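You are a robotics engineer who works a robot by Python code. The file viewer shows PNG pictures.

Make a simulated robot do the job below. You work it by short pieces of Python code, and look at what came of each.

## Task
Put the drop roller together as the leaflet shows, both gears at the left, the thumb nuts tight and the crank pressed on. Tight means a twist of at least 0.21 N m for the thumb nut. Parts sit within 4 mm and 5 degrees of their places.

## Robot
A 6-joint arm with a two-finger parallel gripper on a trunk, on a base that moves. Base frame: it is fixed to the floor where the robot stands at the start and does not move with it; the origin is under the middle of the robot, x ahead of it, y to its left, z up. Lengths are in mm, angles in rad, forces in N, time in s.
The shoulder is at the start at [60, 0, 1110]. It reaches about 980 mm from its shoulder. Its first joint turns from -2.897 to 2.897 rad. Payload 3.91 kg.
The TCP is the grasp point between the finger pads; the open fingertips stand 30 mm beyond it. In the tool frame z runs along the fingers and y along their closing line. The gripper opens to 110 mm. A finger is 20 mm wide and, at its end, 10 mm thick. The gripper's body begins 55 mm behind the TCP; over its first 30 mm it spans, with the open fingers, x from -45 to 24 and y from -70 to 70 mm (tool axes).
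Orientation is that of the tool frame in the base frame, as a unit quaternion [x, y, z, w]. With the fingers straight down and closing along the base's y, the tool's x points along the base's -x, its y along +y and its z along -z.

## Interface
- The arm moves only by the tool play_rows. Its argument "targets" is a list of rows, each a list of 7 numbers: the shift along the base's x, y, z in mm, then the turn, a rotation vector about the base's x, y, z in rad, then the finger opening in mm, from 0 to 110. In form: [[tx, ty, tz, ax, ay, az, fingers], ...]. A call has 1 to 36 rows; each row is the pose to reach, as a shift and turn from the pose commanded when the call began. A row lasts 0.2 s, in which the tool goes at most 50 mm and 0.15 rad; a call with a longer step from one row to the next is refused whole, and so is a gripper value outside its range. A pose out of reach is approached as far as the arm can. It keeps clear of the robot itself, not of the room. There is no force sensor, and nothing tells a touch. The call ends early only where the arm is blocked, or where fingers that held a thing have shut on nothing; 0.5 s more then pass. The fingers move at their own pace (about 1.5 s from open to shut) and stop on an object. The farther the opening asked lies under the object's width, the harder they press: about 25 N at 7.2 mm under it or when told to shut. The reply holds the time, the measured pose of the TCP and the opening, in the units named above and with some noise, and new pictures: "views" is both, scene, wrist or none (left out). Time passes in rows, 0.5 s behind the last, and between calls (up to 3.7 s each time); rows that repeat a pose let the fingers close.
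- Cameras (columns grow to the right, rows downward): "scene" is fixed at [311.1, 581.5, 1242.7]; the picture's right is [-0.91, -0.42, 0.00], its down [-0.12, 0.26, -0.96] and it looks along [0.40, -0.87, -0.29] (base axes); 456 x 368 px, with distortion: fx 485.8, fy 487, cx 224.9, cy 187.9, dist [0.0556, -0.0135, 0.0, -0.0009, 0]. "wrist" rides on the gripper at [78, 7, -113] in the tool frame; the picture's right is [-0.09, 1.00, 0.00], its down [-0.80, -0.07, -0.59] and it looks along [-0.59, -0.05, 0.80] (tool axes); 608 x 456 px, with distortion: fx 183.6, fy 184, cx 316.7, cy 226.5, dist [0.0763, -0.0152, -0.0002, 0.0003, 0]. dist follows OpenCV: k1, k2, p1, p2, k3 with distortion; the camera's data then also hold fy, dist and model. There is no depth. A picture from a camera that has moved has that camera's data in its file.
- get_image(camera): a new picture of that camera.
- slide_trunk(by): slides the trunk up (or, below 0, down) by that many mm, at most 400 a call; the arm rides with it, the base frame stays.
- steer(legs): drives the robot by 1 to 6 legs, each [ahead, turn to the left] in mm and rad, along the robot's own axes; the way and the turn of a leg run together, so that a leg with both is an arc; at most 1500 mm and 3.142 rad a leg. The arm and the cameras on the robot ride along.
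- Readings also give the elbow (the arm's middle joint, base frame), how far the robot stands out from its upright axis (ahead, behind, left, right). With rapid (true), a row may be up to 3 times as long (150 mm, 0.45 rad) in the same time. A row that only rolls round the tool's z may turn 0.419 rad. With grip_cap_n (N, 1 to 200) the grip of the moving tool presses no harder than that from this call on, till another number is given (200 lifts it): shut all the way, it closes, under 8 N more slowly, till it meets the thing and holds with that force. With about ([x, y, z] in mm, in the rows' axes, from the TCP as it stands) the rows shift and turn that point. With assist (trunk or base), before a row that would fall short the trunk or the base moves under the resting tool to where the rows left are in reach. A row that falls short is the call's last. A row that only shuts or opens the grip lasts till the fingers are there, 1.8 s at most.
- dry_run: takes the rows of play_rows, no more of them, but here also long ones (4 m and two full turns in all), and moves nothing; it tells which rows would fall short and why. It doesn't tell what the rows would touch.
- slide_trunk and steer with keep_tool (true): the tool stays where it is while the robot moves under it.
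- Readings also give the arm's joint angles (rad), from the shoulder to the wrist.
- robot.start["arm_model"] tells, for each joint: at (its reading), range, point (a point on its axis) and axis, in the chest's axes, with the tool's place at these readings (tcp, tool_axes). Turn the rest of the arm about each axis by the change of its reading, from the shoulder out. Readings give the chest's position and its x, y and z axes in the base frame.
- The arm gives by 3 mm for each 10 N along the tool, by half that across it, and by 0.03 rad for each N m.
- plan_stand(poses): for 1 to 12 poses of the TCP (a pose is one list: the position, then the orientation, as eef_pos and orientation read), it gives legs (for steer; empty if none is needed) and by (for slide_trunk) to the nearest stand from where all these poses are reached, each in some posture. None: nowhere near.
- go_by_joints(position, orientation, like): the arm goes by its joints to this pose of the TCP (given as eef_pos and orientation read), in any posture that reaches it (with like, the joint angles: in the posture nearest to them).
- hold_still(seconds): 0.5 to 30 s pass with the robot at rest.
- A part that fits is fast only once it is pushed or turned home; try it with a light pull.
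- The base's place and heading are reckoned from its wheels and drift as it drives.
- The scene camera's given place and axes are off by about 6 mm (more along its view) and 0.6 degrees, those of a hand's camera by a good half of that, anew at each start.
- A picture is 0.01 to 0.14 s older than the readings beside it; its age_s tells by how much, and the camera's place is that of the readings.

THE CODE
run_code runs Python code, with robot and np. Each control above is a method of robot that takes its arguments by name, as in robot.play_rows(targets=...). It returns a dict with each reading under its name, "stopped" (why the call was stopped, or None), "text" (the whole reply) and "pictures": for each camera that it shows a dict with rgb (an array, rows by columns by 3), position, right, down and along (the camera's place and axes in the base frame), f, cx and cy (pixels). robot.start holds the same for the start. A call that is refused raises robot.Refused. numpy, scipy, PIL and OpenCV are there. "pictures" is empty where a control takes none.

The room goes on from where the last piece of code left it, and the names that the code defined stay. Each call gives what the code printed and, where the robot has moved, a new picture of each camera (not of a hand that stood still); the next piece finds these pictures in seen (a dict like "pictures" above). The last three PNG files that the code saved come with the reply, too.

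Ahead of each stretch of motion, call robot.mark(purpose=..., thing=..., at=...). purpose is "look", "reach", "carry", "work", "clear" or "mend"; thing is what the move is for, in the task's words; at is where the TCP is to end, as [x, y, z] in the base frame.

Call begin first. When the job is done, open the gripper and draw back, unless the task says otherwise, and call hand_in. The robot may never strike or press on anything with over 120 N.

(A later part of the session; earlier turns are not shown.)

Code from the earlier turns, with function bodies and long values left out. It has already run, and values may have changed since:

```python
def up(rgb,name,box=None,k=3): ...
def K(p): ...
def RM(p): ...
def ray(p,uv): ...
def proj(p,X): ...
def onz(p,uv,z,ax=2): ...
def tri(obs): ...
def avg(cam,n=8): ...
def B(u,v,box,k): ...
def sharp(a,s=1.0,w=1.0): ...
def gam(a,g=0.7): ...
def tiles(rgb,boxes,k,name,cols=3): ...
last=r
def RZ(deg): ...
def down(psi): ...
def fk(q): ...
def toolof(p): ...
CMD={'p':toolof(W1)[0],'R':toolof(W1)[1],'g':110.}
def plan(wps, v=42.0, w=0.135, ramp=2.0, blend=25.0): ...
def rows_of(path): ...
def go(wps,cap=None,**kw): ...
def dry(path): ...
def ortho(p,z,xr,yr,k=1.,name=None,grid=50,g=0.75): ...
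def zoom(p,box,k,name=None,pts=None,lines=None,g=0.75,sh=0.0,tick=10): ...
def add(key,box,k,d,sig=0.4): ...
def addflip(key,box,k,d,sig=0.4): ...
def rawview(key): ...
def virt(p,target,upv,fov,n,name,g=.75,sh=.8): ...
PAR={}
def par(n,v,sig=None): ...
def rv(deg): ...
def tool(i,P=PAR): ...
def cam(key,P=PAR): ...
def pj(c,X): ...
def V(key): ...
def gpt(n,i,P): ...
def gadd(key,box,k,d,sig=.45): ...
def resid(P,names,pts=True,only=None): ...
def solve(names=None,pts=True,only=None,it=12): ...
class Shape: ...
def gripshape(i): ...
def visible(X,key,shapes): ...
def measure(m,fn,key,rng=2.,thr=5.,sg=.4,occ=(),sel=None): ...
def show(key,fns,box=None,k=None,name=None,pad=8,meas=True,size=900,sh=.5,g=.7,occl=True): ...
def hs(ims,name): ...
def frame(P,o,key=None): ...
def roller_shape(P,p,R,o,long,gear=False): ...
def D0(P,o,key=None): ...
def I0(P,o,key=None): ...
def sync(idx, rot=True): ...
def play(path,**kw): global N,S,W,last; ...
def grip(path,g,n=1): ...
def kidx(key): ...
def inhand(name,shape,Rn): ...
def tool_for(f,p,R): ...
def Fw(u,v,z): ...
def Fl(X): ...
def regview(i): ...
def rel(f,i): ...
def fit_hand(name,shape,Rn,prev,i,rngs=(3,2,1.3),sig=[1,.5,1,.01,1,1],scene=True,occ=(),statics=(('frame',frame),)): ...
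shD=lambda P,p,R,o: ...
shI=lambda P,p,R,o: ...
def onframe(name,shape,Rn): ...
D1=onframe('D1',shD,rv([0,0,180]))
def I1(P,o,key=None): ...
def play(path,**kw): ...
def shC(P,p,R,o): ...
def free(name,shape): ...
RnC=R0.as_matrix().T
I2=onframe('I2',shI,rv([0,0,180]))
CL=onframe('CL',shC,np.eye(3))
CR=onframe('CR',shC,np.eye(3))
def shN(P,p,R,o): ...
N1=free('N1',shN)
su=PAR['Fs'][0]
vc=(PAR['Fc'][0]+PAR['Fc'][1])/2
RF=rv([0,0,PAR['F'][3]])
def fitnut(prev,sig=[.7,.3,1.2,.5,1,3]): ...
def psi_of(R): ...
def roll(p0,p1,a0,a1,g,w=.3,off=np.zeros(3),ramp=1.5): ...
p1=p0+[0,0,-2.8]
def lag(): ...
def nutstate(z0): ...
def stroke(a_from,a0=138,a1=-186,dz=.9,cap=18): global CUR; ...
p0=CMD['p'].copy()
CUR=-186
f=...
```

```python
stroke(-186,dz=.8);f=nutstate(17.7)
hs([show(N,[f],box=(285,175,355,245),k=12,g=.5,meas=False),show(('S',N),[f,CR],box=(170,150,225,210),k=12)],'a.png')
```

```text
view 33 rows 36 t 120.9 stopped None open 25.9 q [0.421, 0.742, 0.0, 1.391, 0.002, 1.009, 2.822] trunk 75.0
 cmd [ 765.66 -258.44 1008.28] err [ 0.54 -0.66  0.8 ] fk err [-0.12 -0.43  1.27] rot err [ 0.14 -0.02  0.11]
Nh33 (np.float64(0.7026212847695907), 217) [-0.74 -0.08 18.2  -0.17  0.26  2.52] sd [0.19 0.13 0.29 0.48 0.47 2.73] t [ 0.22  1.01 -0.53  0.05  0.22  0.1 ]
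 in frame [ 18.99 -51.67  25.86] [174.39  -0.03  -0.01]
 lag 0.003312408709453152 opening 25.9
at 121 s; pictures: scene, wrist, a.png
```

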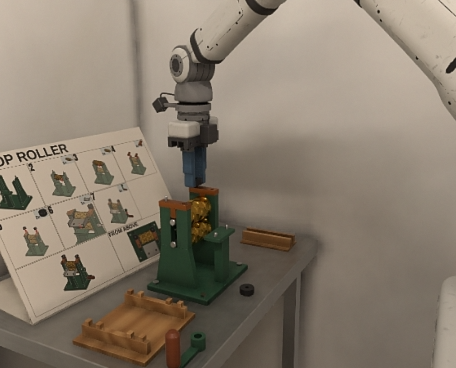

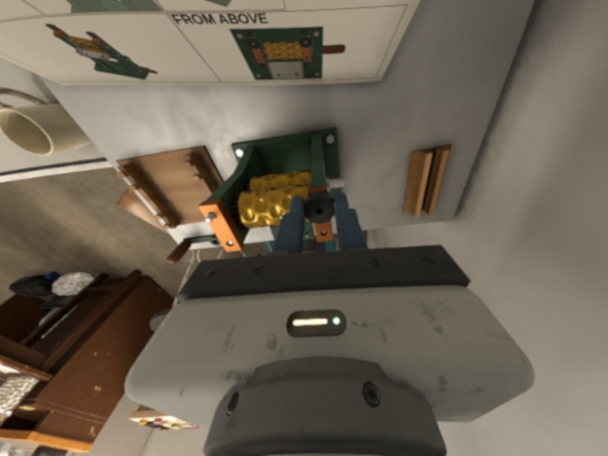

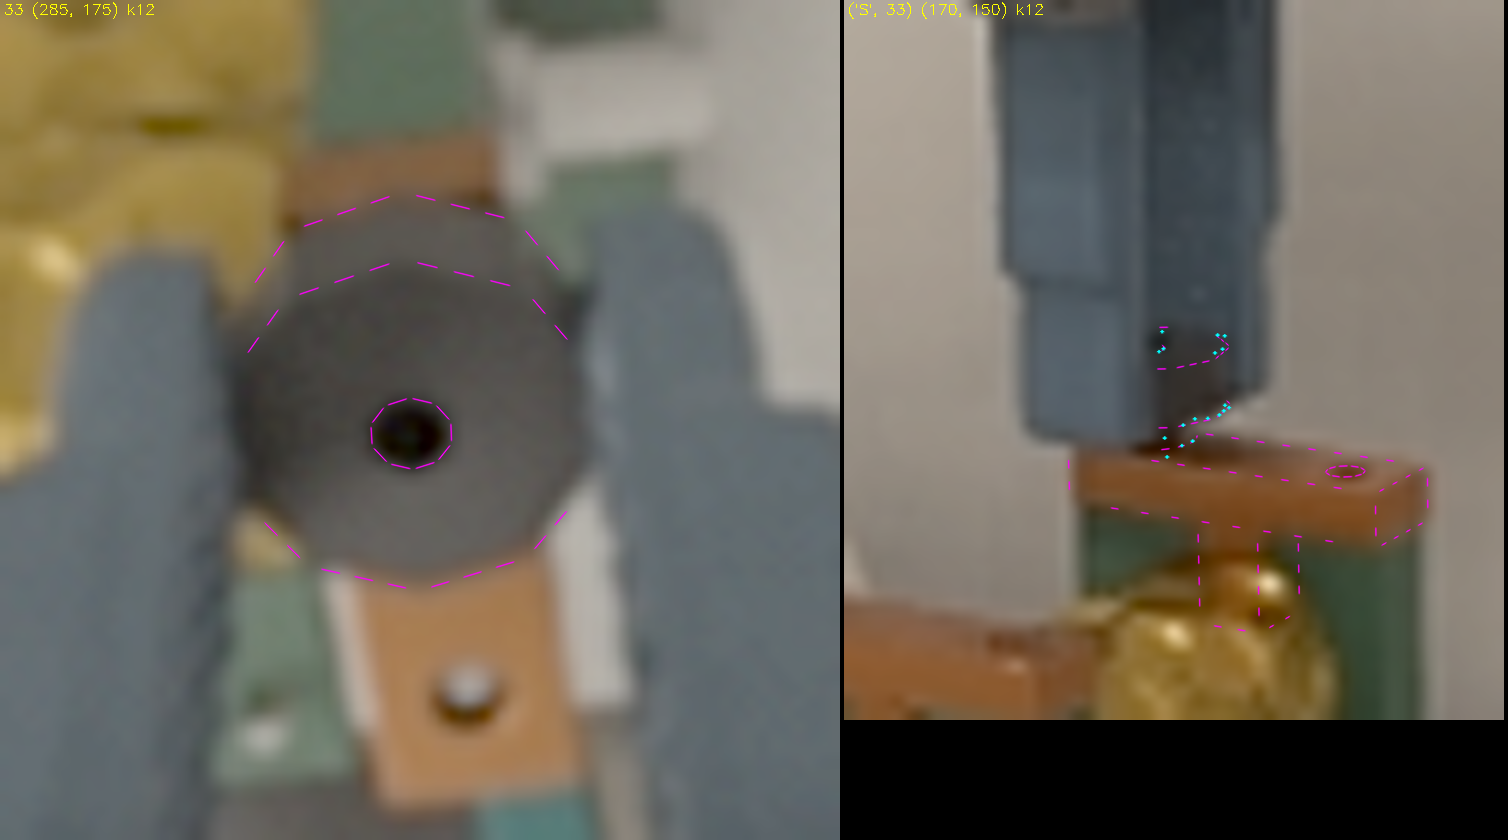

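```python
stroke(-186,a1=-72,dz=.4);f=nutstate(18.2)
hs([show(N,[f],box=(285,175,355,245),k=12,g=.5,meas=False),show(('S',N),[f,CR],box=(170,150,225,210),k=12)],'a.png')
```

```text
view 34 rows 30 t 128.5 stopped None open 27.1 q [0.421, 0.74, 0.0, 1.398, -0.002, 0.998, 0.84] trunk 75.0
 cmd [ 765.66 -258.44 1007.88] err [-0.28 -0.87  0.18] fk err [-0.52 -0.98  0.61] rot err [-0.16 -0.23 -0.2 ]
Nh34 (np.float64(0.675474752562526), 207) [ 0.09 -0.08 17.66  0.1   0.02 -1.55] sd [0.21 0.13 0.27 0.47 0.45 2.72] t [ 0.26  1.1  -0.45 -0.02  0.04  0.16]
 in frame [ 18.97 -52.01  25.44] [-67.8   -0.1   -0.19]
 lag -0.004362938564082763 opening 27.1
at 129 s; pictures: scene, wrist, a.png
```

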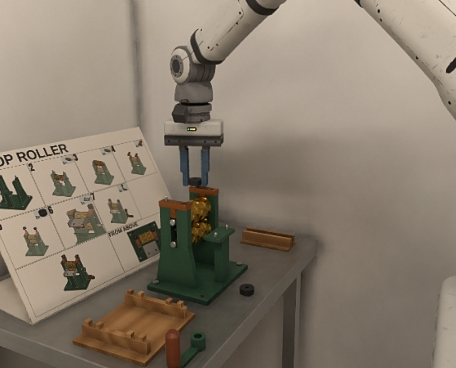

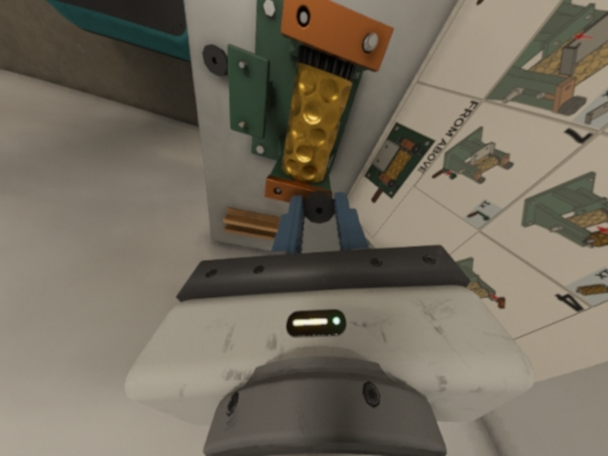

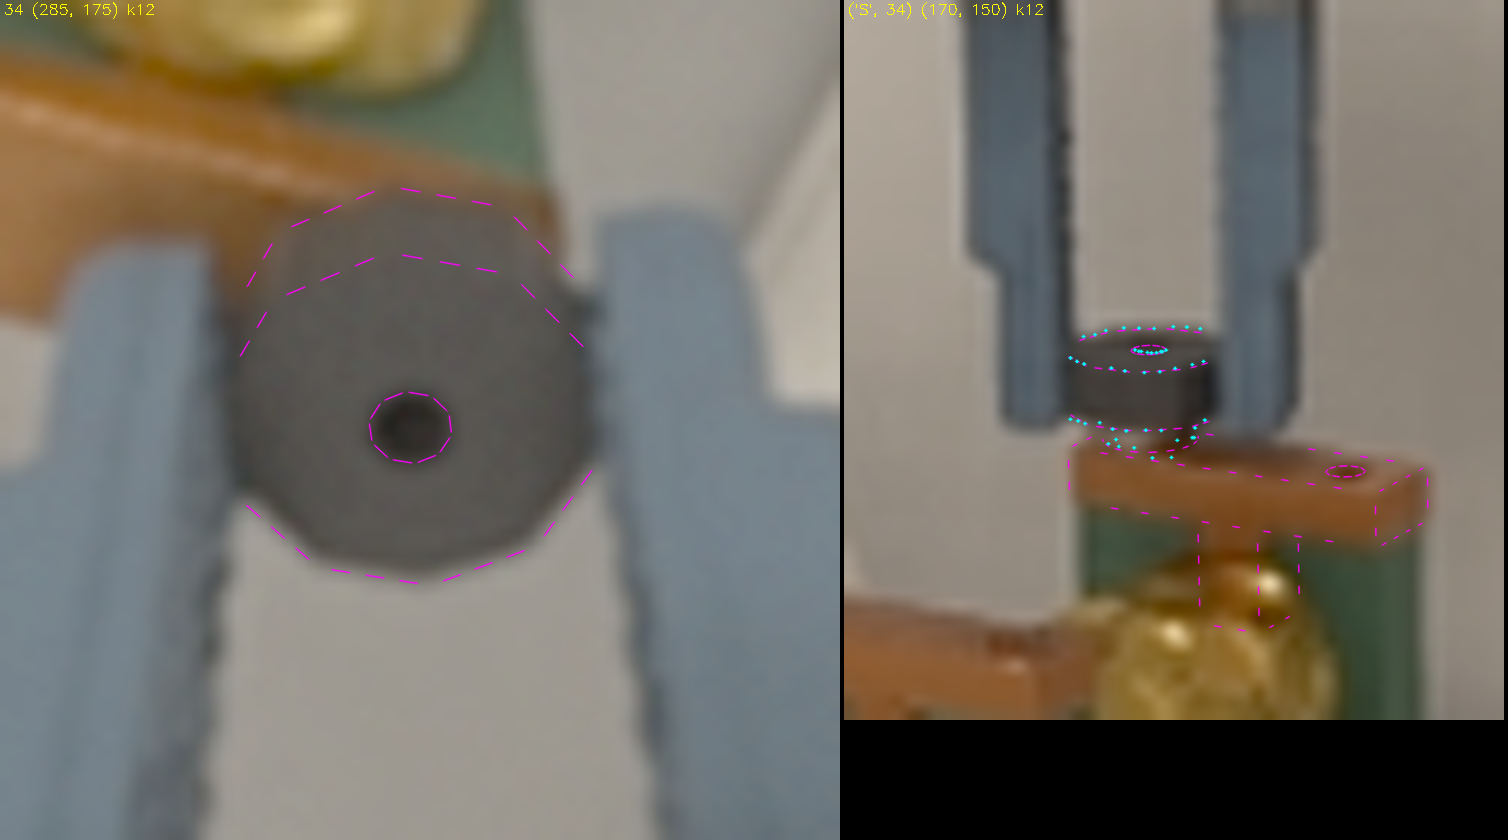

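```python
p0=CMD['p'].copy()
play(roll(p0,p0+[0,0,-.2],-72,-186,0,.25));CUR=-186
f=nutstate(17.8)
hs([show(N,[f],box=(285,175,355,245),k=12,g=.5,meas=False),show(('S',N),[f,CR],box=(170,150,225,210),k=12)],'a.png')
```

```text
view 35 rows 10 t 131.2 stopped None open 25.4 q [0.419, 0.745, 0.0, 1.389, -0.002, 1.011, 2.826] trunk 75.0
 cmd [ 765.66 -258.44 1007.68] err [ 1.1  -0.02  0.02] fk err [0.13 0.08 0.64] rot err [0.   0.18 0.11]
Nh35 (np.float64(0.7308846688806286), 216) [ -0.14   0.06  17.46  -0.17   0.27 -10.09] sd [0.2  0.13 0.32 0.48 0.47 2.64] t [-0.59  0.49 -0.21  0.07  0.21  0.11]
 in frame [ 19.27 -51.77  25.54] [-173.      0.12   -0.11]
 lag 0.001312408709452928 opening 25.4
at 131 s; pictures: scene, wrist, a.png
```

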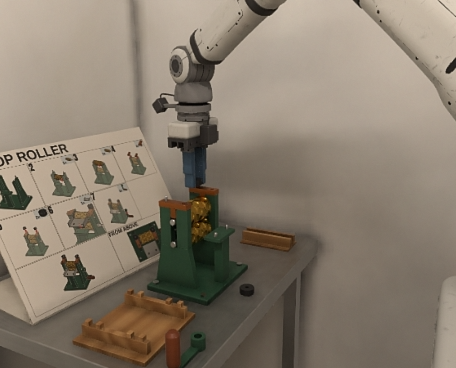

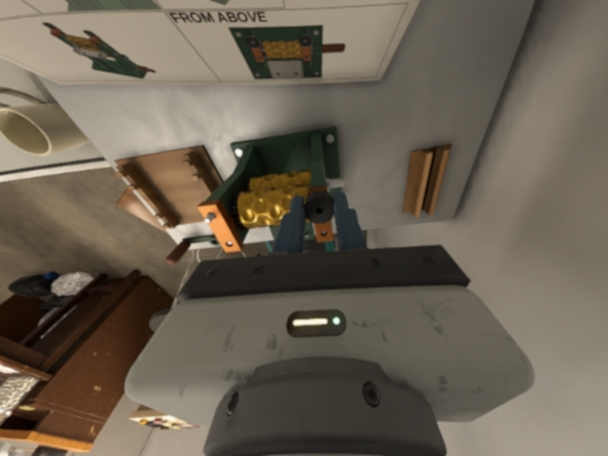

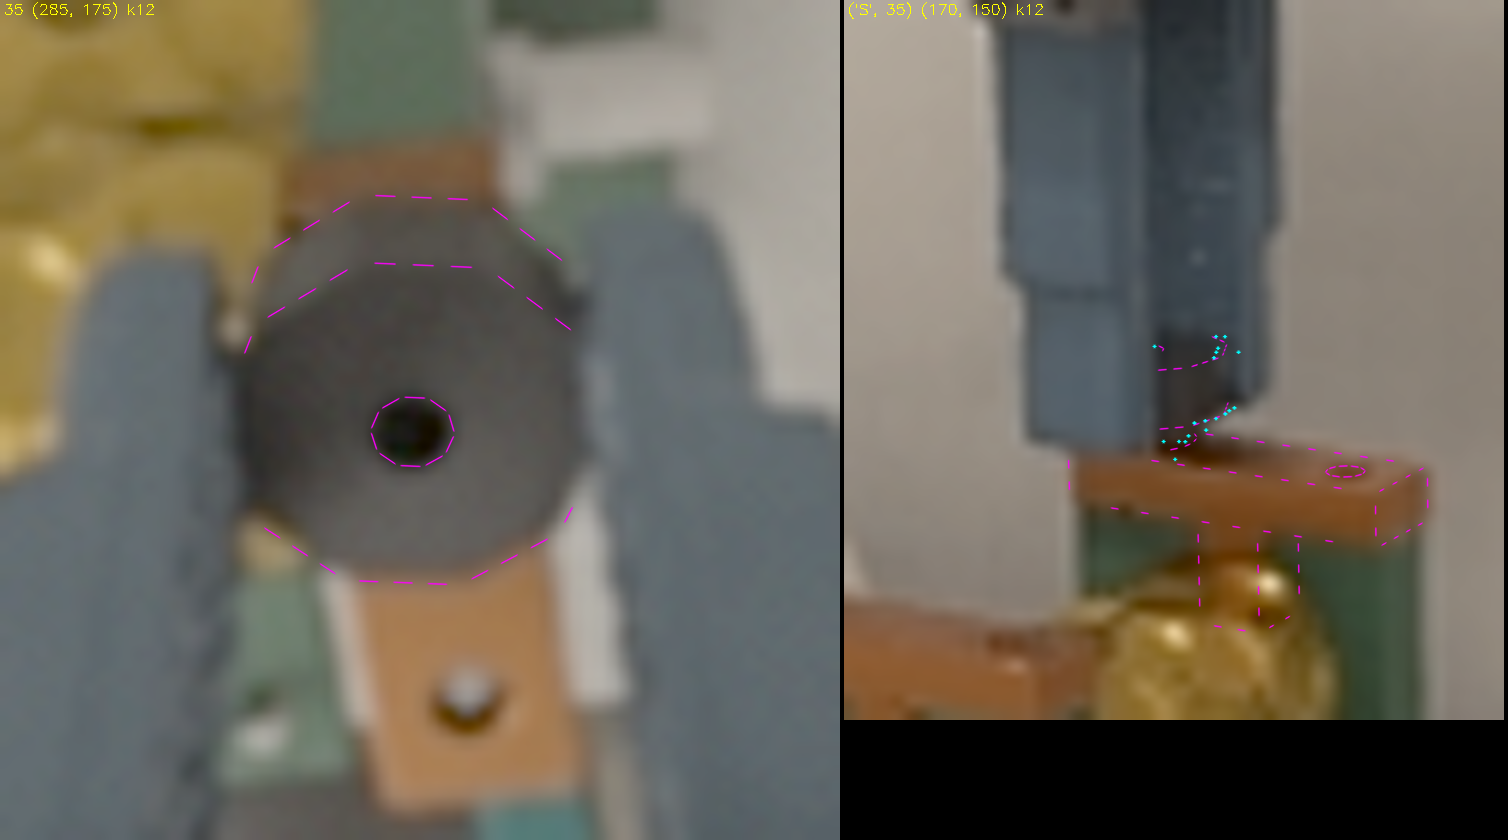

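```python
p0=CMD['p'].copy()
play(grip([],36));f=nutstate(17.6);im=[show(N,[f],box=(285,175,355,245),k=8,g=.5,meas=False)]
p1=p0+[0,0,.6]
play(roll(p0,p1,-186,-105,36,.4,ramp=1)+[(p1,down(-105),0)]*2+roll(p1,p1+[0,0,-.3],-105,-159,0,.12),grip_cap_n=200);CUR=-159
f=nutstate(18);im.append(show(N,[f],box=(285,175,355,245),k=8,g=.5,meas=False))
hs(im,'a.png')
```

```text
view 36 rows 1 t 132.0 stopped None open 36.4 q [0.419, 0.745, 0.0, 1.389, -0.002, 1.011, 2.826] trunk 75.0
 cmd [ 765.66 -258.44 1007.68] err [ 1.21 -0.01 -0.15] fk err [0.13 0.08 0.64] rot err [0.   0.19 0.11]
Nh36 (np.float64(0.7112408945214956), 250) [ -0.51  -0.04  17.38  -0.37   0.16 -12.83] sd [0.17 0.1  0.25 0.45 0.46 2.02] t [-0.5   0.53 -0.31  0.05  0.2   0.11]
 in frame [ 19.11 -51.61  25.34] [-170.26    0.2    -0.32]
 lag 0.001312408709452928 opening 36.4
view 37 rows 17 t 136.4 stopped None open 25.8 q [0.421, 0.742, 0.0, 1.391, 0.005, 1.007, 2.353] trunk 75.0
 cmd [ 765.66 -258.44 1007.98] err [ 0.84 -0.23  0.93] fk err [ 0.47 -0.12  1.57] rot err [ 0.22 -0.16 -0.11]
Nh37 (np.float64(0.7337508817813818), 188) [-0.65 -0.2  18.66  0.02  0.1  -1.25] sd [0.24 0.14 0.37 0.49 0.48 2.83] t [-0.26  1.   -0.38  0.06  0.17  0.09]
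 in frame [ 18.91 -51.43  25.37] [-155.07   -0.06    0.34]
 lag 0.0010735106709840458 opening 25.8
at 136 s; pictures: scene, wrist, a.png
```

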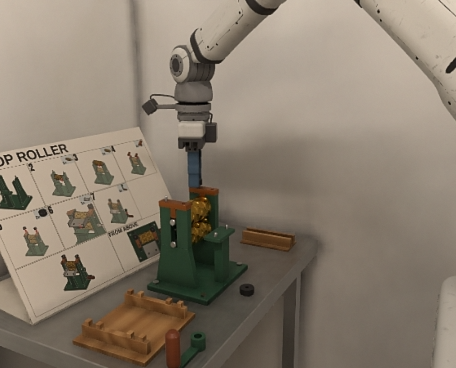

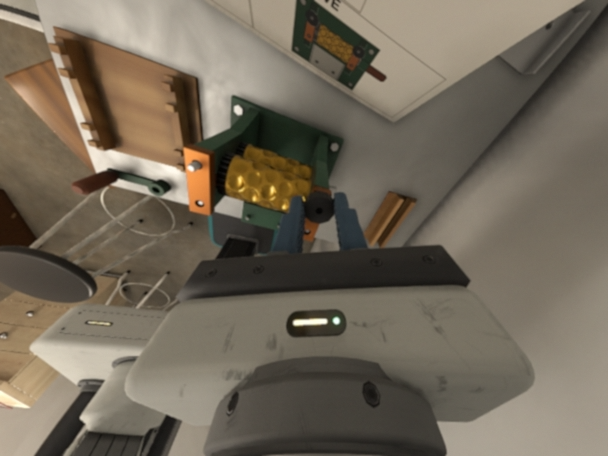

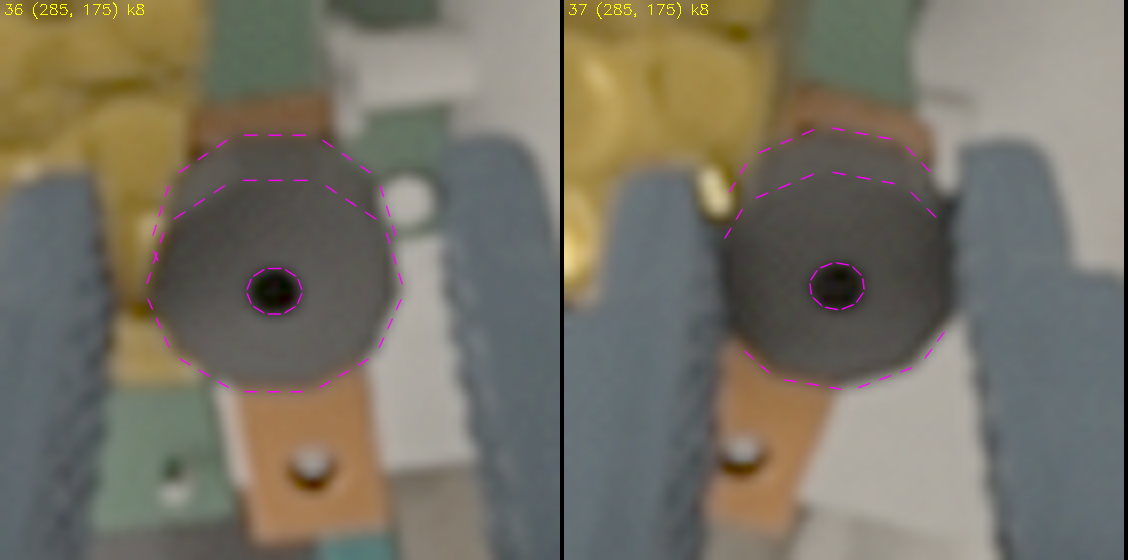

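```python
p0=CMD['p'].copy()
play(roll(p0,p0,-159,-181,0,.1));CUR=-181
f=nutstate(18.5);im=[show(N,[f],box=(285,175,355,245),k=8,g=.5,meas=False),show(('S',N),[f,CR],box=(170,150,225,210),k=10)]
hs(im,'a.png')
```

```text
view 38 rows 6 t 138.0 stopped None open 25.2 q [0.421, 0.742, 0.0, 1.393, 0.002, 1.007, 2.721] trunk 75.0
 cmd [ 765.66 -258.44 1007.98] err [ 0.52 -0.56  0.5 ] fk err [-0.42 -0.29  0.91] rot err [ 0.07 -0.01  0.87]
Nh38 (np.float64(0.6765402270778748), 217) [-0.19 -0.07 18.38 -0.21  0.25 -7.65] sd [0.19 0.14 0.31 0.48 0.47 2.51] t [-0.05  0.99 -0.07  0.09  0.19  0.1 ]
 in frame [ 19.24 -51.67  25.53] [-169.69   -0.08   -0.02]
 lag 0.017045946109736754 opening 25.2
at 138 s; pictures: scene, wrist, a.png
```

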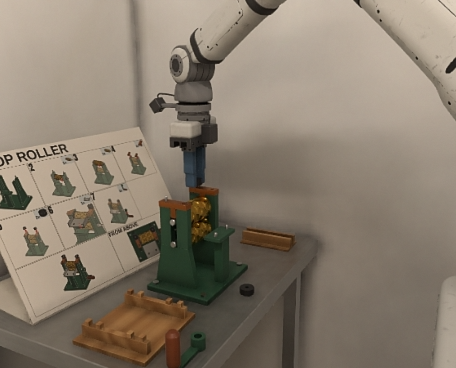

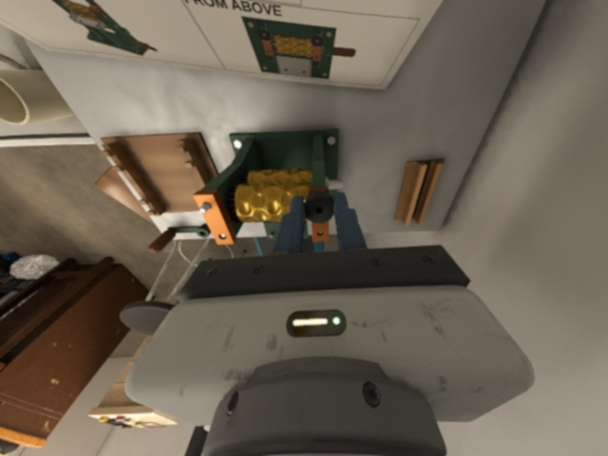

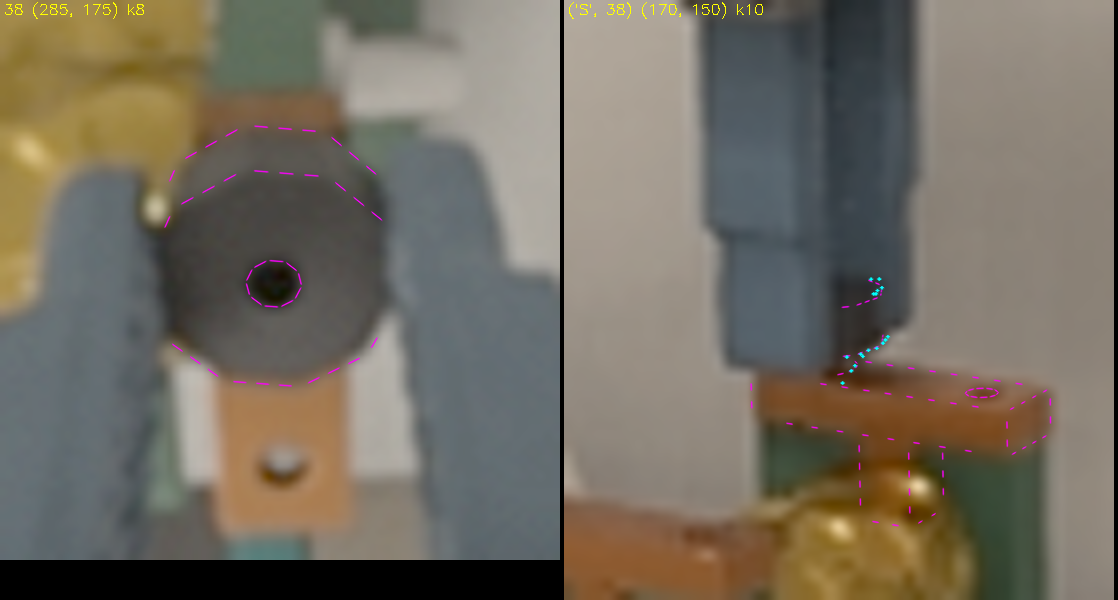

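```python
robot.mark(purpose="clear",thing="right thumb nut",at=[766,-258,1040])
play(grip([],42));f=nutstate(18.4)
hs([show(i,[],box=(290,180,350,240),k=9,g=.5) for i in(34,37,N)],'a.png')
# gripper's side box, from pictures already taken
def sidebox(P,o,key):
    p,R=tool(kidx(key),P);s=Shape(p,R,o);a,b,z0,z1=-45,13,-62,-97
    for z in(z0,z1): s.rect(a,-24,-b,b,z,6,6,.05)
    for y in(-b,b): s.seg((a,y,z0),(a,y,z1),8,.05)
    s.rect(-23,23,-58,58,-55,10,20,.03)
    return s.out()
hs([show(('S',i),[sidebox],occl=False,size=600) for i in(3,16,26)],'b.png')
print(Fl(PAR['N1'][:3]),PAR['Fp'])
```

```text
view 39 rows 1 t 138.7 stopped None open 42.2 q [0.421, 0.742, 0.0, 1.395, 0.002, 1.005, 2.738] trunk 75.0
 cmd [ 765.66 -258.44 1007.98] err [-0.11 -1.    0.29] fk err [-0.73 -0.16  0.24] rot err [ 0.11 -0.02 -0.1 ]
Nh39 (np.float64(0.7003192140423271), 246) [ 0.13 -0.42 18.01 -0.18 -0.02 -9.65] sd [0.17 0.1  0.25 0.45 0.46 2.04] t [ 0.07  1.25 -0.52  0.02  0.18  0.09]
 in frame [ 19.06 -51.53  25.23] [-168.67    0.16   -0.06]
 lag 4.594610973684965e-05 opening 42.2
[-128.     13.68 -148.58] [-81.47 -46.96  32.25 -57.97]
at 139 s; pictures: scene, wrist, a.png, b.png
```

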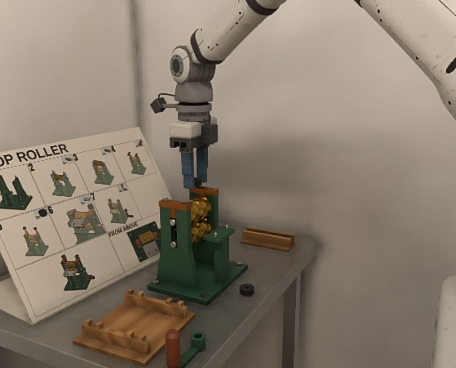

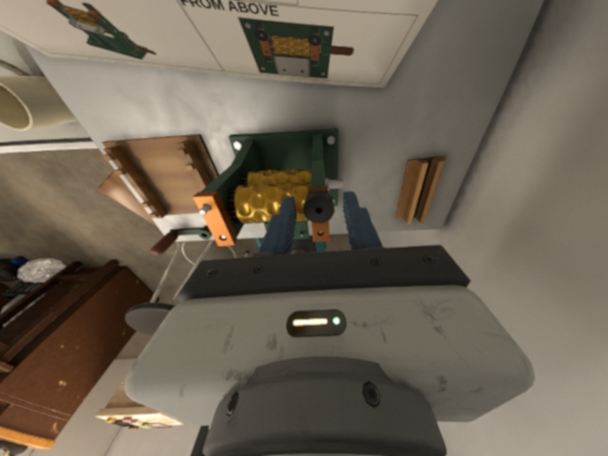

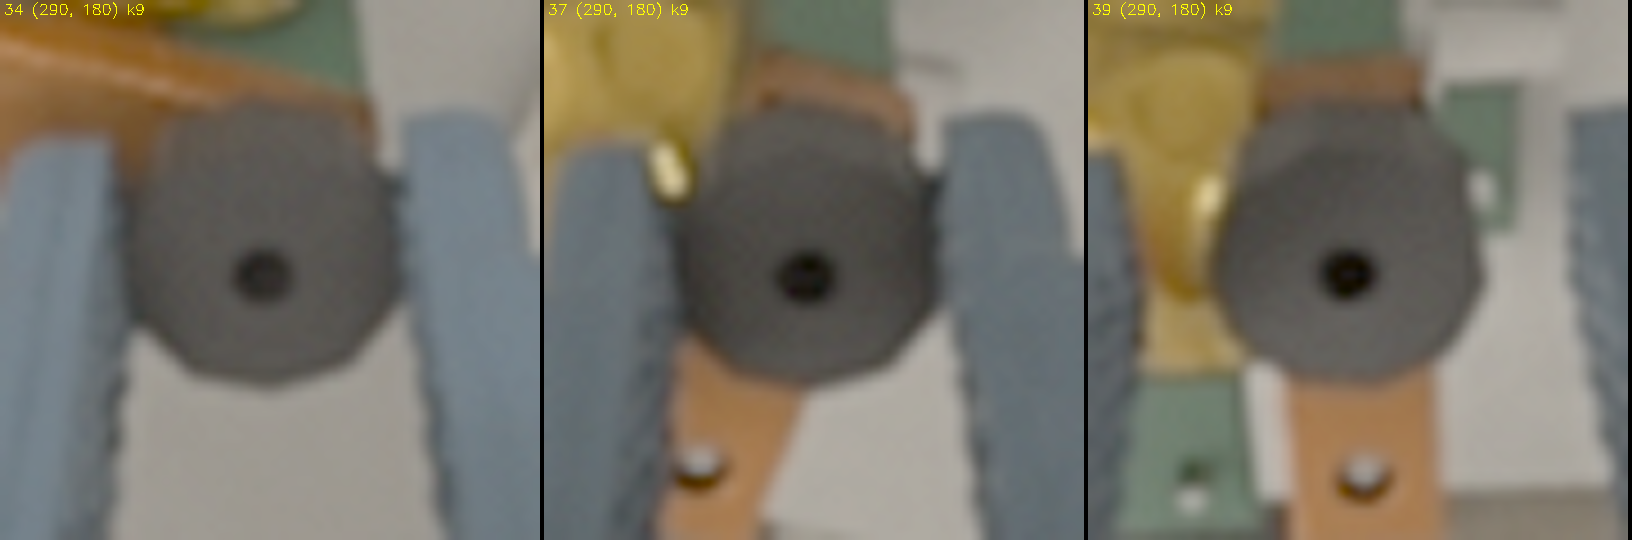

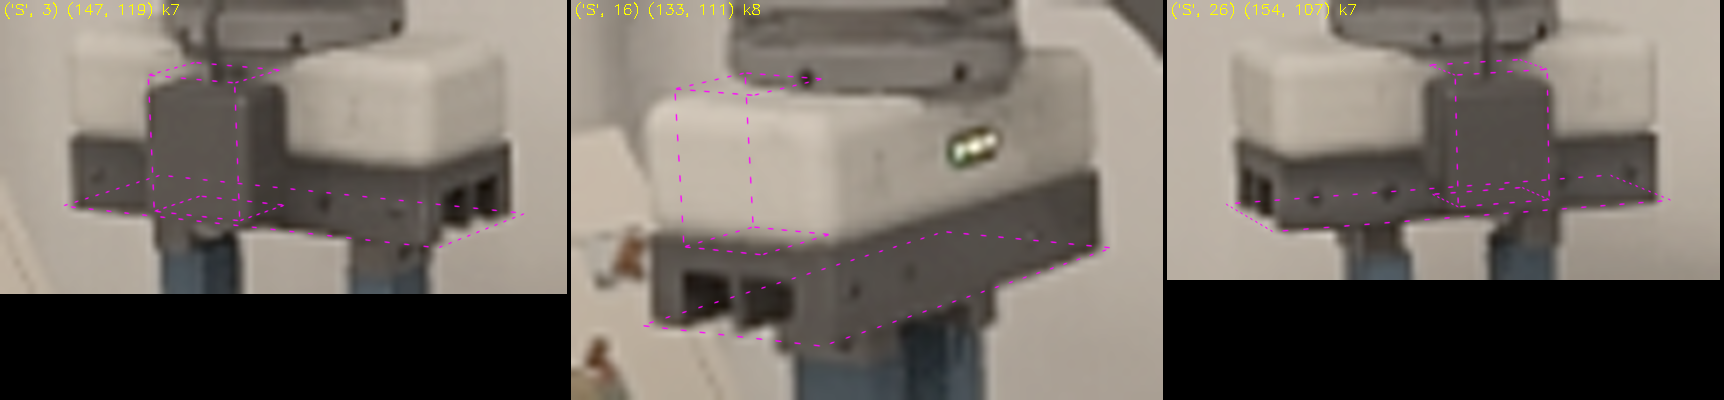

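```python
Rt=down(PAR['N1'][5]-36+1.5);tgt=PAR['N1'][:3]+[0,-.4,18.2]+Rt.as_matrix()[:,0]*4.3
robot.mark(purpose="reach",thing="second thumb nut",at=tgt.round(0).tolist())
play(plan([(CMD['p']+[0,0,30],CMD['R'],42,20),((665,-215,1020),down(-100),42),((tgt[0]-3,tgt[1],895),Rt,42),(tgt+[0,0,26],Rt,42,14)],w=.145,blend=14))
for rng in(2.5,1.3):
    measure('N1',N1,N,rng,sg=.5,thr=8);measure('frame',frame,N,rng,sg=.45,occ=[D1,I2,CL,CR]);solve(['t%d'%N],False,[('N1',N),('frame',N)])
p,R=tool(N);print(p-CMD['p'],R.T@(PAR['N1'][:3]-p),[Fl(p+R@np.array([-45,y,-58])) for y in(-14,14)])
hs([show(N,[N1,frame],box=(225,125,425,265),k=4),show(('S',N),[N1,frame],box=(195,185,295,305),k=7)],'a.png')
```

```text
view 40 rows 27 t 144.5 stopped None open 42.2 q [0.408, 0.7, 0.0, 2.044, 0.009, 0.396, -0.208] trunk 75.0
 cmd [ 617.65 -185.21  860.12] err [-1.74 -0.96 -0.07] fk err [-1.25  0.16  0.47] rot err [ 0.12 -0.17 -0.23]
[-0.75  0.02  0.81] [-4.84  0.41 45.03] [array([-91.01,  -7.27, -45.49]), array([-86.5 ,  20.37, -45.4 ])]
at 145 s; pictures: scene, wrist, a.png
```

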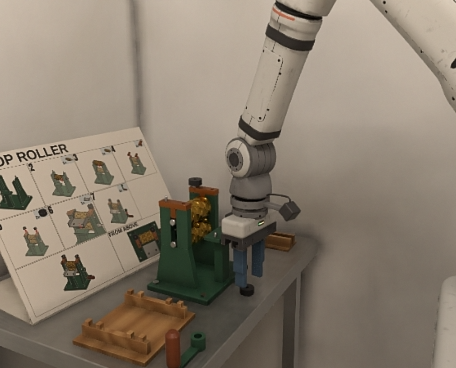

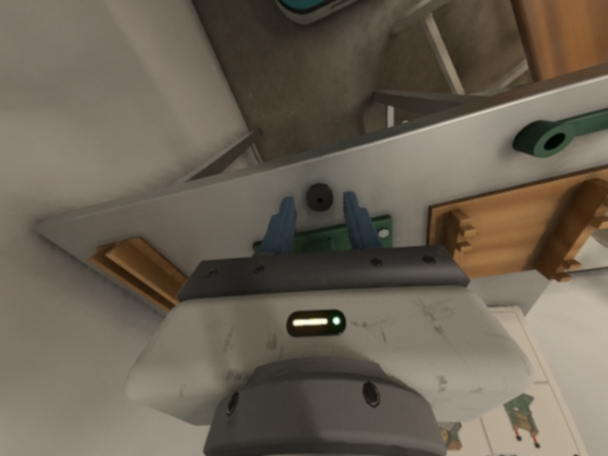

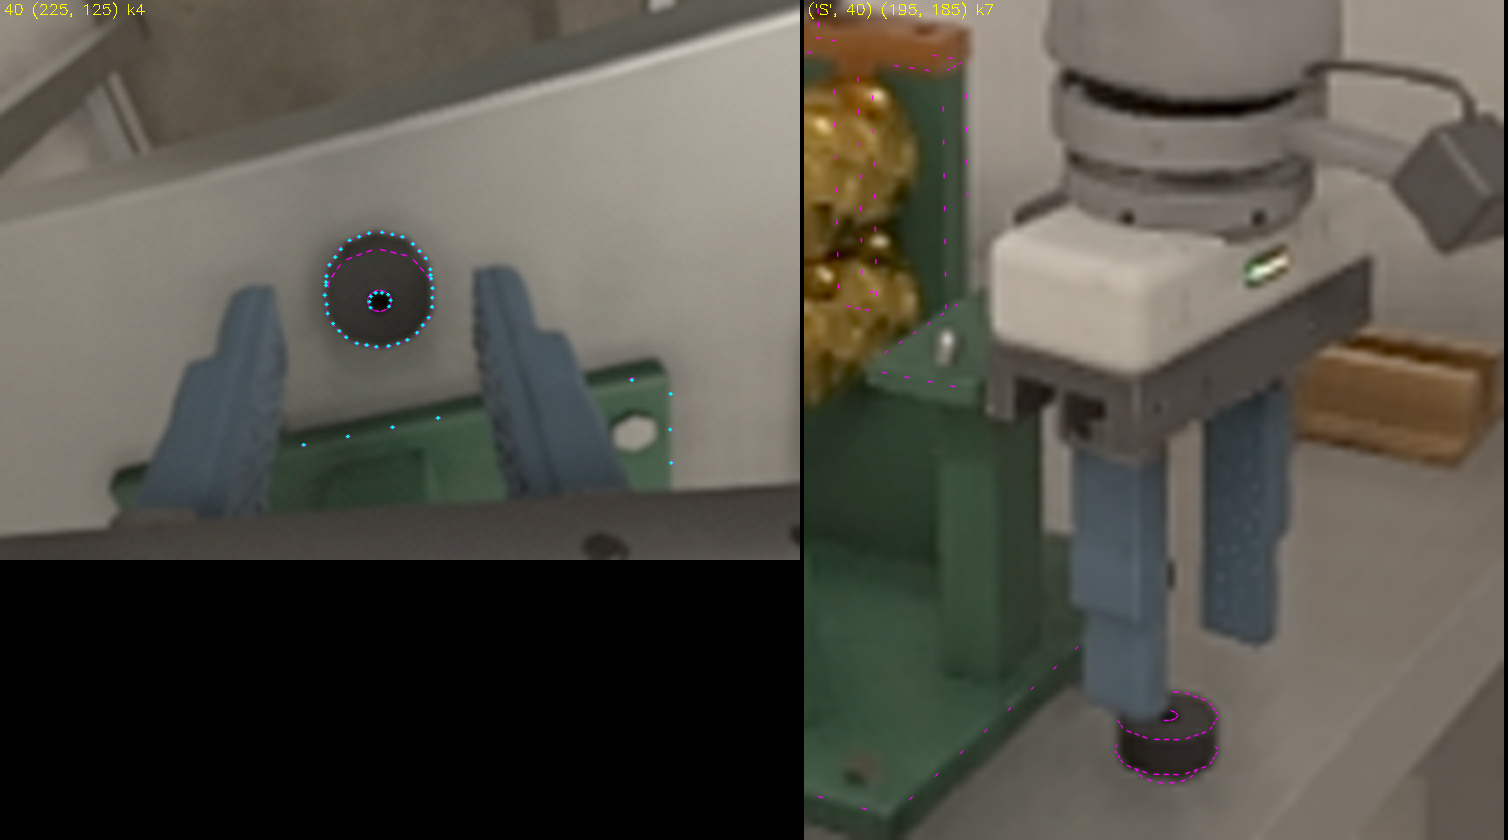

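```python
play(grip(plan([(CMD['p']+[.7,.2,-26.2],CMD['R'],42,10)]),0,2))
f=fit_hand('Nh%d'%N,shN,RnC,[-4,0,19,0,0,0],N,sig=[1.5,.5,1.,.5,.5,3],occ=[D1,I2,CL,CR],rngs=(2.5,1.5,1.2));h=PAR[f.name].copy()
im=[show(N,[f],box=(285,175,355,245),k=8,g=.5)]
assert 24.5<last['opening']<28.5
Rt=down(147);pt=Fw(su,vc,39.5)-Rt.as_matrix()@h[:3]+[0,-.3,-.3]
robot.mark(purpose="carry",thing="left thumb nut",at=(pt-[0,0,11]).round(0).tolist())
go([(CMD['p']+[-1,0,45],CMD['R'],0,16),((655,-175,1010),down(70),0,30),((pt[0],pt[1],1044),Rt,0,30),(pt,Rt,0,10)],w=.145,blend=14,ramp=2.5)
f=fitnut(h,[.7,.3,.7,.5,.5,3]);print(su,vc)
hs(im+[show(N,[f,frame,CL],box=(255,105,445,265),k=4),show(('S',N),[f,CL],box=(140,160,195,220),k=9)],'a.png')
```

```text
view 41 rows 7 t 146.7 stopped None open 26.9 q [0.407, 0.761, 0.0, 2.03, 0.01, 0.349, -0.208] trunk 75.0
 cmd [ 618.35 -185.01  833.92] err [-0.42 -0.39  0.23] fk err [-0.77 -0.06  0.67] rot err [ 0.11 -0.11 -0.21]
Nh41 (np.float64(0.4319856758297228), 61) [-2.85 -0.15 19.32 -0.    0.02  0.91] sd [0.35 0.14 0.54 0.49 0.48 2.1 ] t [ 0.19  0.34  0.69  0.01 -0.02  0.  ]
 in frame [-128.94   13.57 -148.97] [-10.2   -0.11   0.13]
view 42 rows 27 t 152.4 stopped None open 26.9 q [0.262, 0.663, 0.0, 1.497, 0.002, 0.983, -2.827] trunk 75.0
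 cmd [ 772.69 -156.7  1023.02] err [ 1.09 -1.12  0.55] fk err [ 0.32 -0.7   0.28] rot err [ 0.13  0.05 -0.09]
Nh42 (np.float64(0.7254542605509887), 223) [-2.95 -0.09 19.39 -0.13  0.22  0.87] sd [0.15 0.11 0.23 0.46 0.42 1.83] t [-0.43  0.56 -0.74  0.06  0.27  0.1 ]
 in frame [19.36 50.82 38.95] [148.83   0.2   -0.05]
18.891659316210756 51.59465273985013
at 152 s; pictures: scene, wrist, a.png
```

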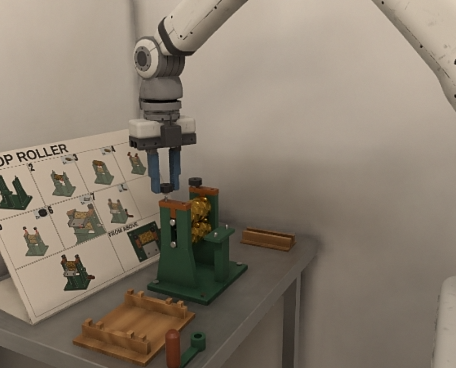

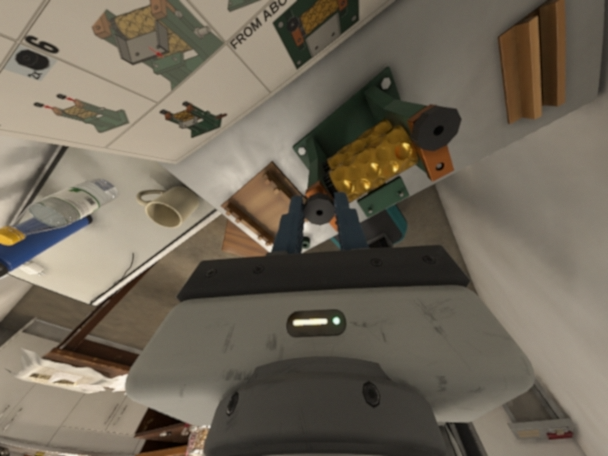

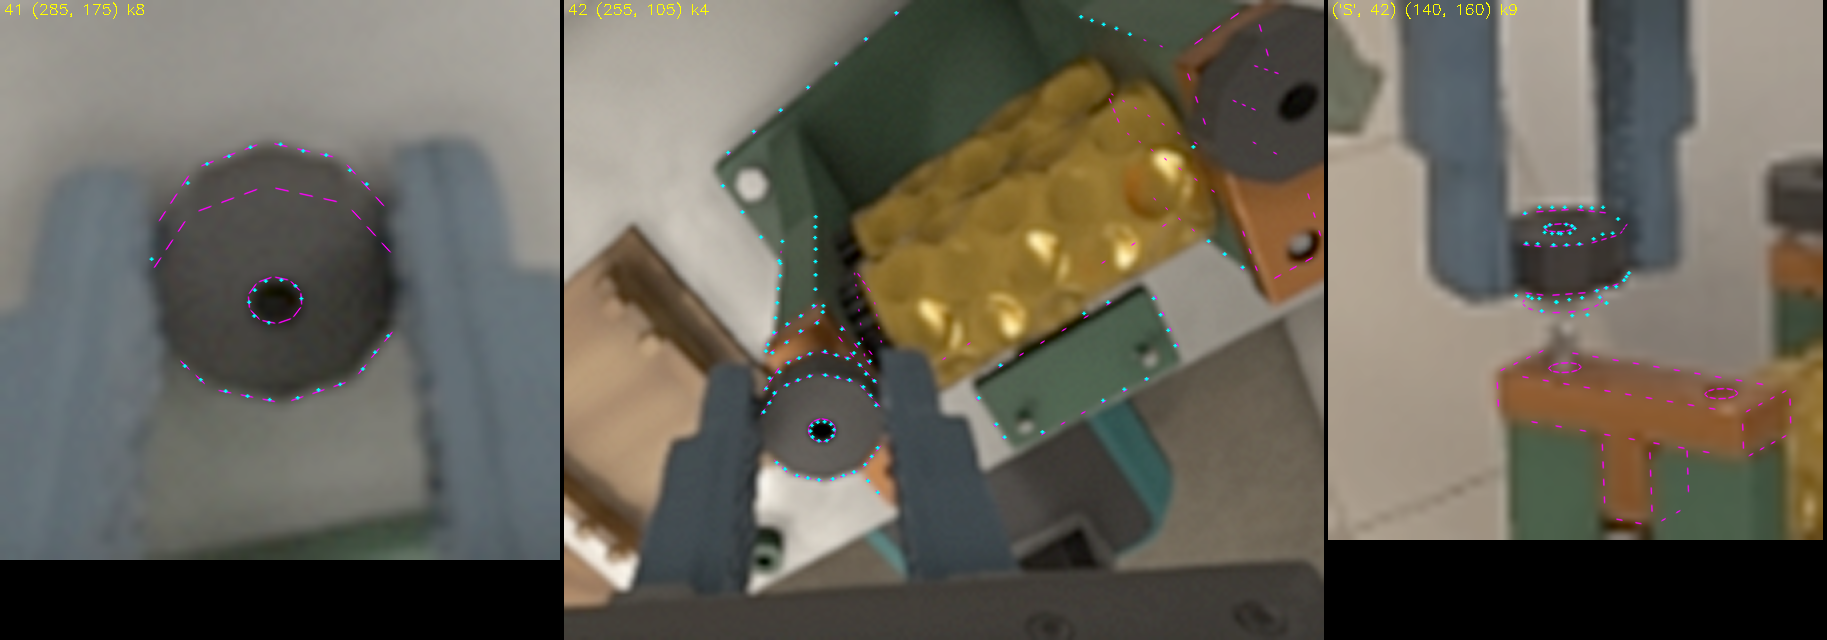

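```python
h=PAR[f.name].copy();p=CMD['p']+RF@np.array([-.4,.7,0])
go([(p+[0,0,-1.5],CMD['R'],0,2),(p+[0,0,-10.2],CMD['R'],0,3)],blend=1)
f=fitnut(h);e,a=rel(f,N);h=PAR[f.name].copy()
assert e[2]<30.6 and h[2]>18.5
off=np.array([h[0],h[1],0]);c0=CMD['p']+CMD['R'].as_matrix()@off;print(c0,Fw(su,vc,0))
robot.mark(purpose="work",thing="left thumb nut",at=(c0-[0,0,4]).round(0).tolist())
try: play(roll(c0,c0+[0,0,-1.2],147,-177,0,.3,off=off))
except robot.Refused as ex:
    print(ex);play(roll(c0,c0+[0,0,-1.2],147,-141,0,.148,off=off))
CUR=round(psi_of(CMD['R']));f=fitnut(h);print(lag(),CUR)
hs([show(N,[f,frame,CL],box=(255,105,445,265),k=4),show(('S',N),[f,CL],box=(140,160,195,220),k=9)],'a.png')
```

```text
view 43 rows 6 t 153.9 stopped None open 26.9 q [0.26, 0.672, 0.0, 1.508, 0.002, 0.963, -2.826] trunk 75.0
 cmd [ 772.32 -155.99 1012.82] err [ 0.7  -0.34  1.48] fk err [ 0.1  -0.02  1.45] rot err [ 0.11  0.08 -0.07]
Nh43 (np.float64(0.7865945280278109), 225) [-2.73 -0.01 19.35 -0.08  0.53  1.82] sd [0.16 0.12 0.22 0.46 0.63 1.93] t [-0.    0.   -1.02  0.09  0.24  0.04]
 in frame [19.13 51.57 29.43] [147.84  -0.08  -0.16]
[ 770.03 -154.49 1012.82] [ 770.38 -154.72  964.5 ]
view 44 rows 21 t 158.5 stopped None open 27.0 q [0.255, 0.674, 0.0, 1.508, -0.003, 0.962, 2.84] trunk 75.0
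 cmd [ 772.76 -154.35 1011.62] err [1.05 0.14 0.9 ] fk err [0.23 0.45 1.44] rot err [-0.08  0.16 -0.23]
Nh44 (np.float64(0.7261091189993286), 212) [-2.61  0.07 19.04 -0.28  1.    1.93] sd [0.18 0.12 0.28 0.48 0.77 2.11] t [-0.29 -0.27 -0.29  0.    0.21  0.16]
 in frame [19.32 51.62 28.71] [-176.3    -0.65   -0.3 ]
-0.0057672239700363725 -177
at 158 s; pictures: scene, wrist, a.png
```

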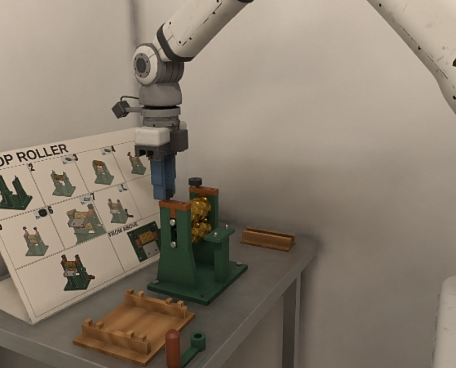

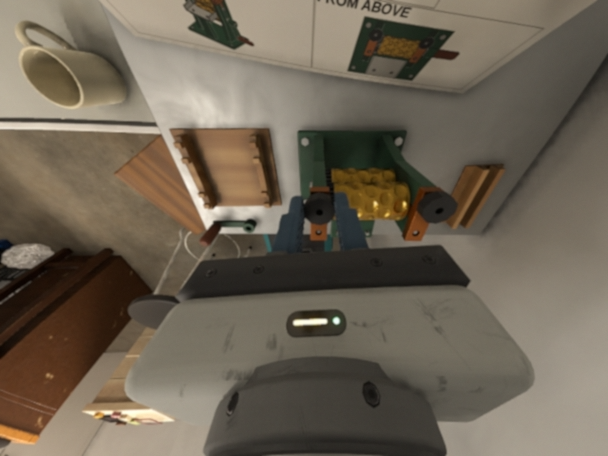

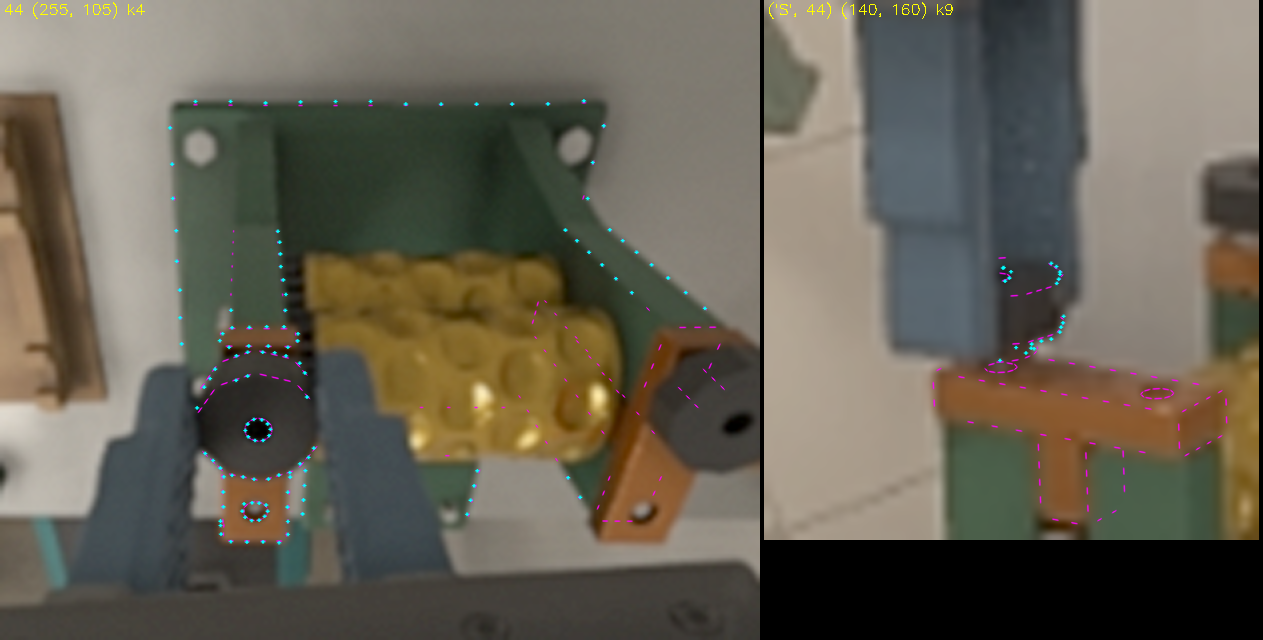

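```python
def stroke(a_from,a0=147,a1=-177,dz=.95,c=None,w=.33):
    global CUR
    p0=CMD['p'].copy();c=p0 if c is None else np.array(c)
    play(grip([],38)+roll(p0,c,a_from,a0,38,.41,ramp=1.)+[(c,down(a0),0)]+roll(c,c+[0,0,-dz],a0,a1,0,w));CUR=a1
stroke(-177,c=[770.0,-154.6,CMD['p'][2]]);f=nutstate(19)
for j in range(2):
    if rel(f,N)[0][2]>26.3 and abs(PAR[f.name][5])<6: stroke(-177);f=nutstate(19)
hs([show(N,[f],box=(285,175,355,245),k=8,g=.5,meas=False),show(('S',N),[f,CL],box=(140,160,195,220),k=9)],'a.png')
```

```text
view 45 rows 36 t 167.3 stopped None open 26.5 q [0.258, 0.67, 0.0, 1.522, -0.002, 0.953, 2.833] trunk 75.0
 cmd [ 770.   -154.6  1010.67] err [ 0.21 -0.78  0.2 ] fk err [-0.52 -0.07  0.27] rot err [ 0.03  0.22 -0.07]
Nh45 (np.float64(0.6859726673519333), 207) [ 0.34 -0.   18.22 -0.23  0.36  5.94] sd [0.18 0.13 0.29 0.48 0.46 2.6 ] t [ 0.11  0.73 -0.6  -0.01  0.19  0.16]
 in frame [19.03 51.7  27.54] [179.85   0.04  -0.21]
 lag -0.001767223970036813 opening 26.5
view 46 rows 36 t 175.9 stopped None open 24.9 q [0.257, 0.668, 0.0, 1.524, -0.003, 0.949, 2.84] trunk 75.0
 cmd [ 770.   -154.6  1009.72] err [-0.47 -0.19  1.22] fk err [-0.17  0.29  1.78] rot err [-0.1   0.03 -0.33]
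Nh46 (np.float64(0.717366190670947), 202) [ 1.34  0.08 19.02 -0.17  0.33  5.19] sd [0.18 0.14 0.3  0.48 0.46 2.55] t [-0.34  0.11 -0.62 -0.01  0.23  0.13]
 in frame [18.97 51.58 26.79] [-179.69   -0.09   -0.27]
 lag -0.007767223970036596 opening 24.9
view 47 rows 36 t 184.8 stopped None open 24.9 q [0.257, 0.672, 0.0, 1.52, -0.003, 0.951, 2.841] trunk 75.0
 cmd [ 770.   -154.6  1008.77] err [ 0.9  -0.27  0.94] fk err [0.55 0.09 1.61] rot err [-0.08  0.13 -0.46]
Nh47 (np.float64(0.7397788872526231), 203) [ 0.12  0.01 19.03 -0.22  0.39 -4.23] sd [0.18 0.15 0.3  0.48 0.45 2.63] t [-0.36  0.25 -0.29 -0.01  0.27  0.12]
 in frame [19.04 51.67 25.89] [-170.42   -0.02   -0.27]
 lag -0.00876722397003693 opening 24.9
at 185 s; pictures: scene, wrist, a.png
```

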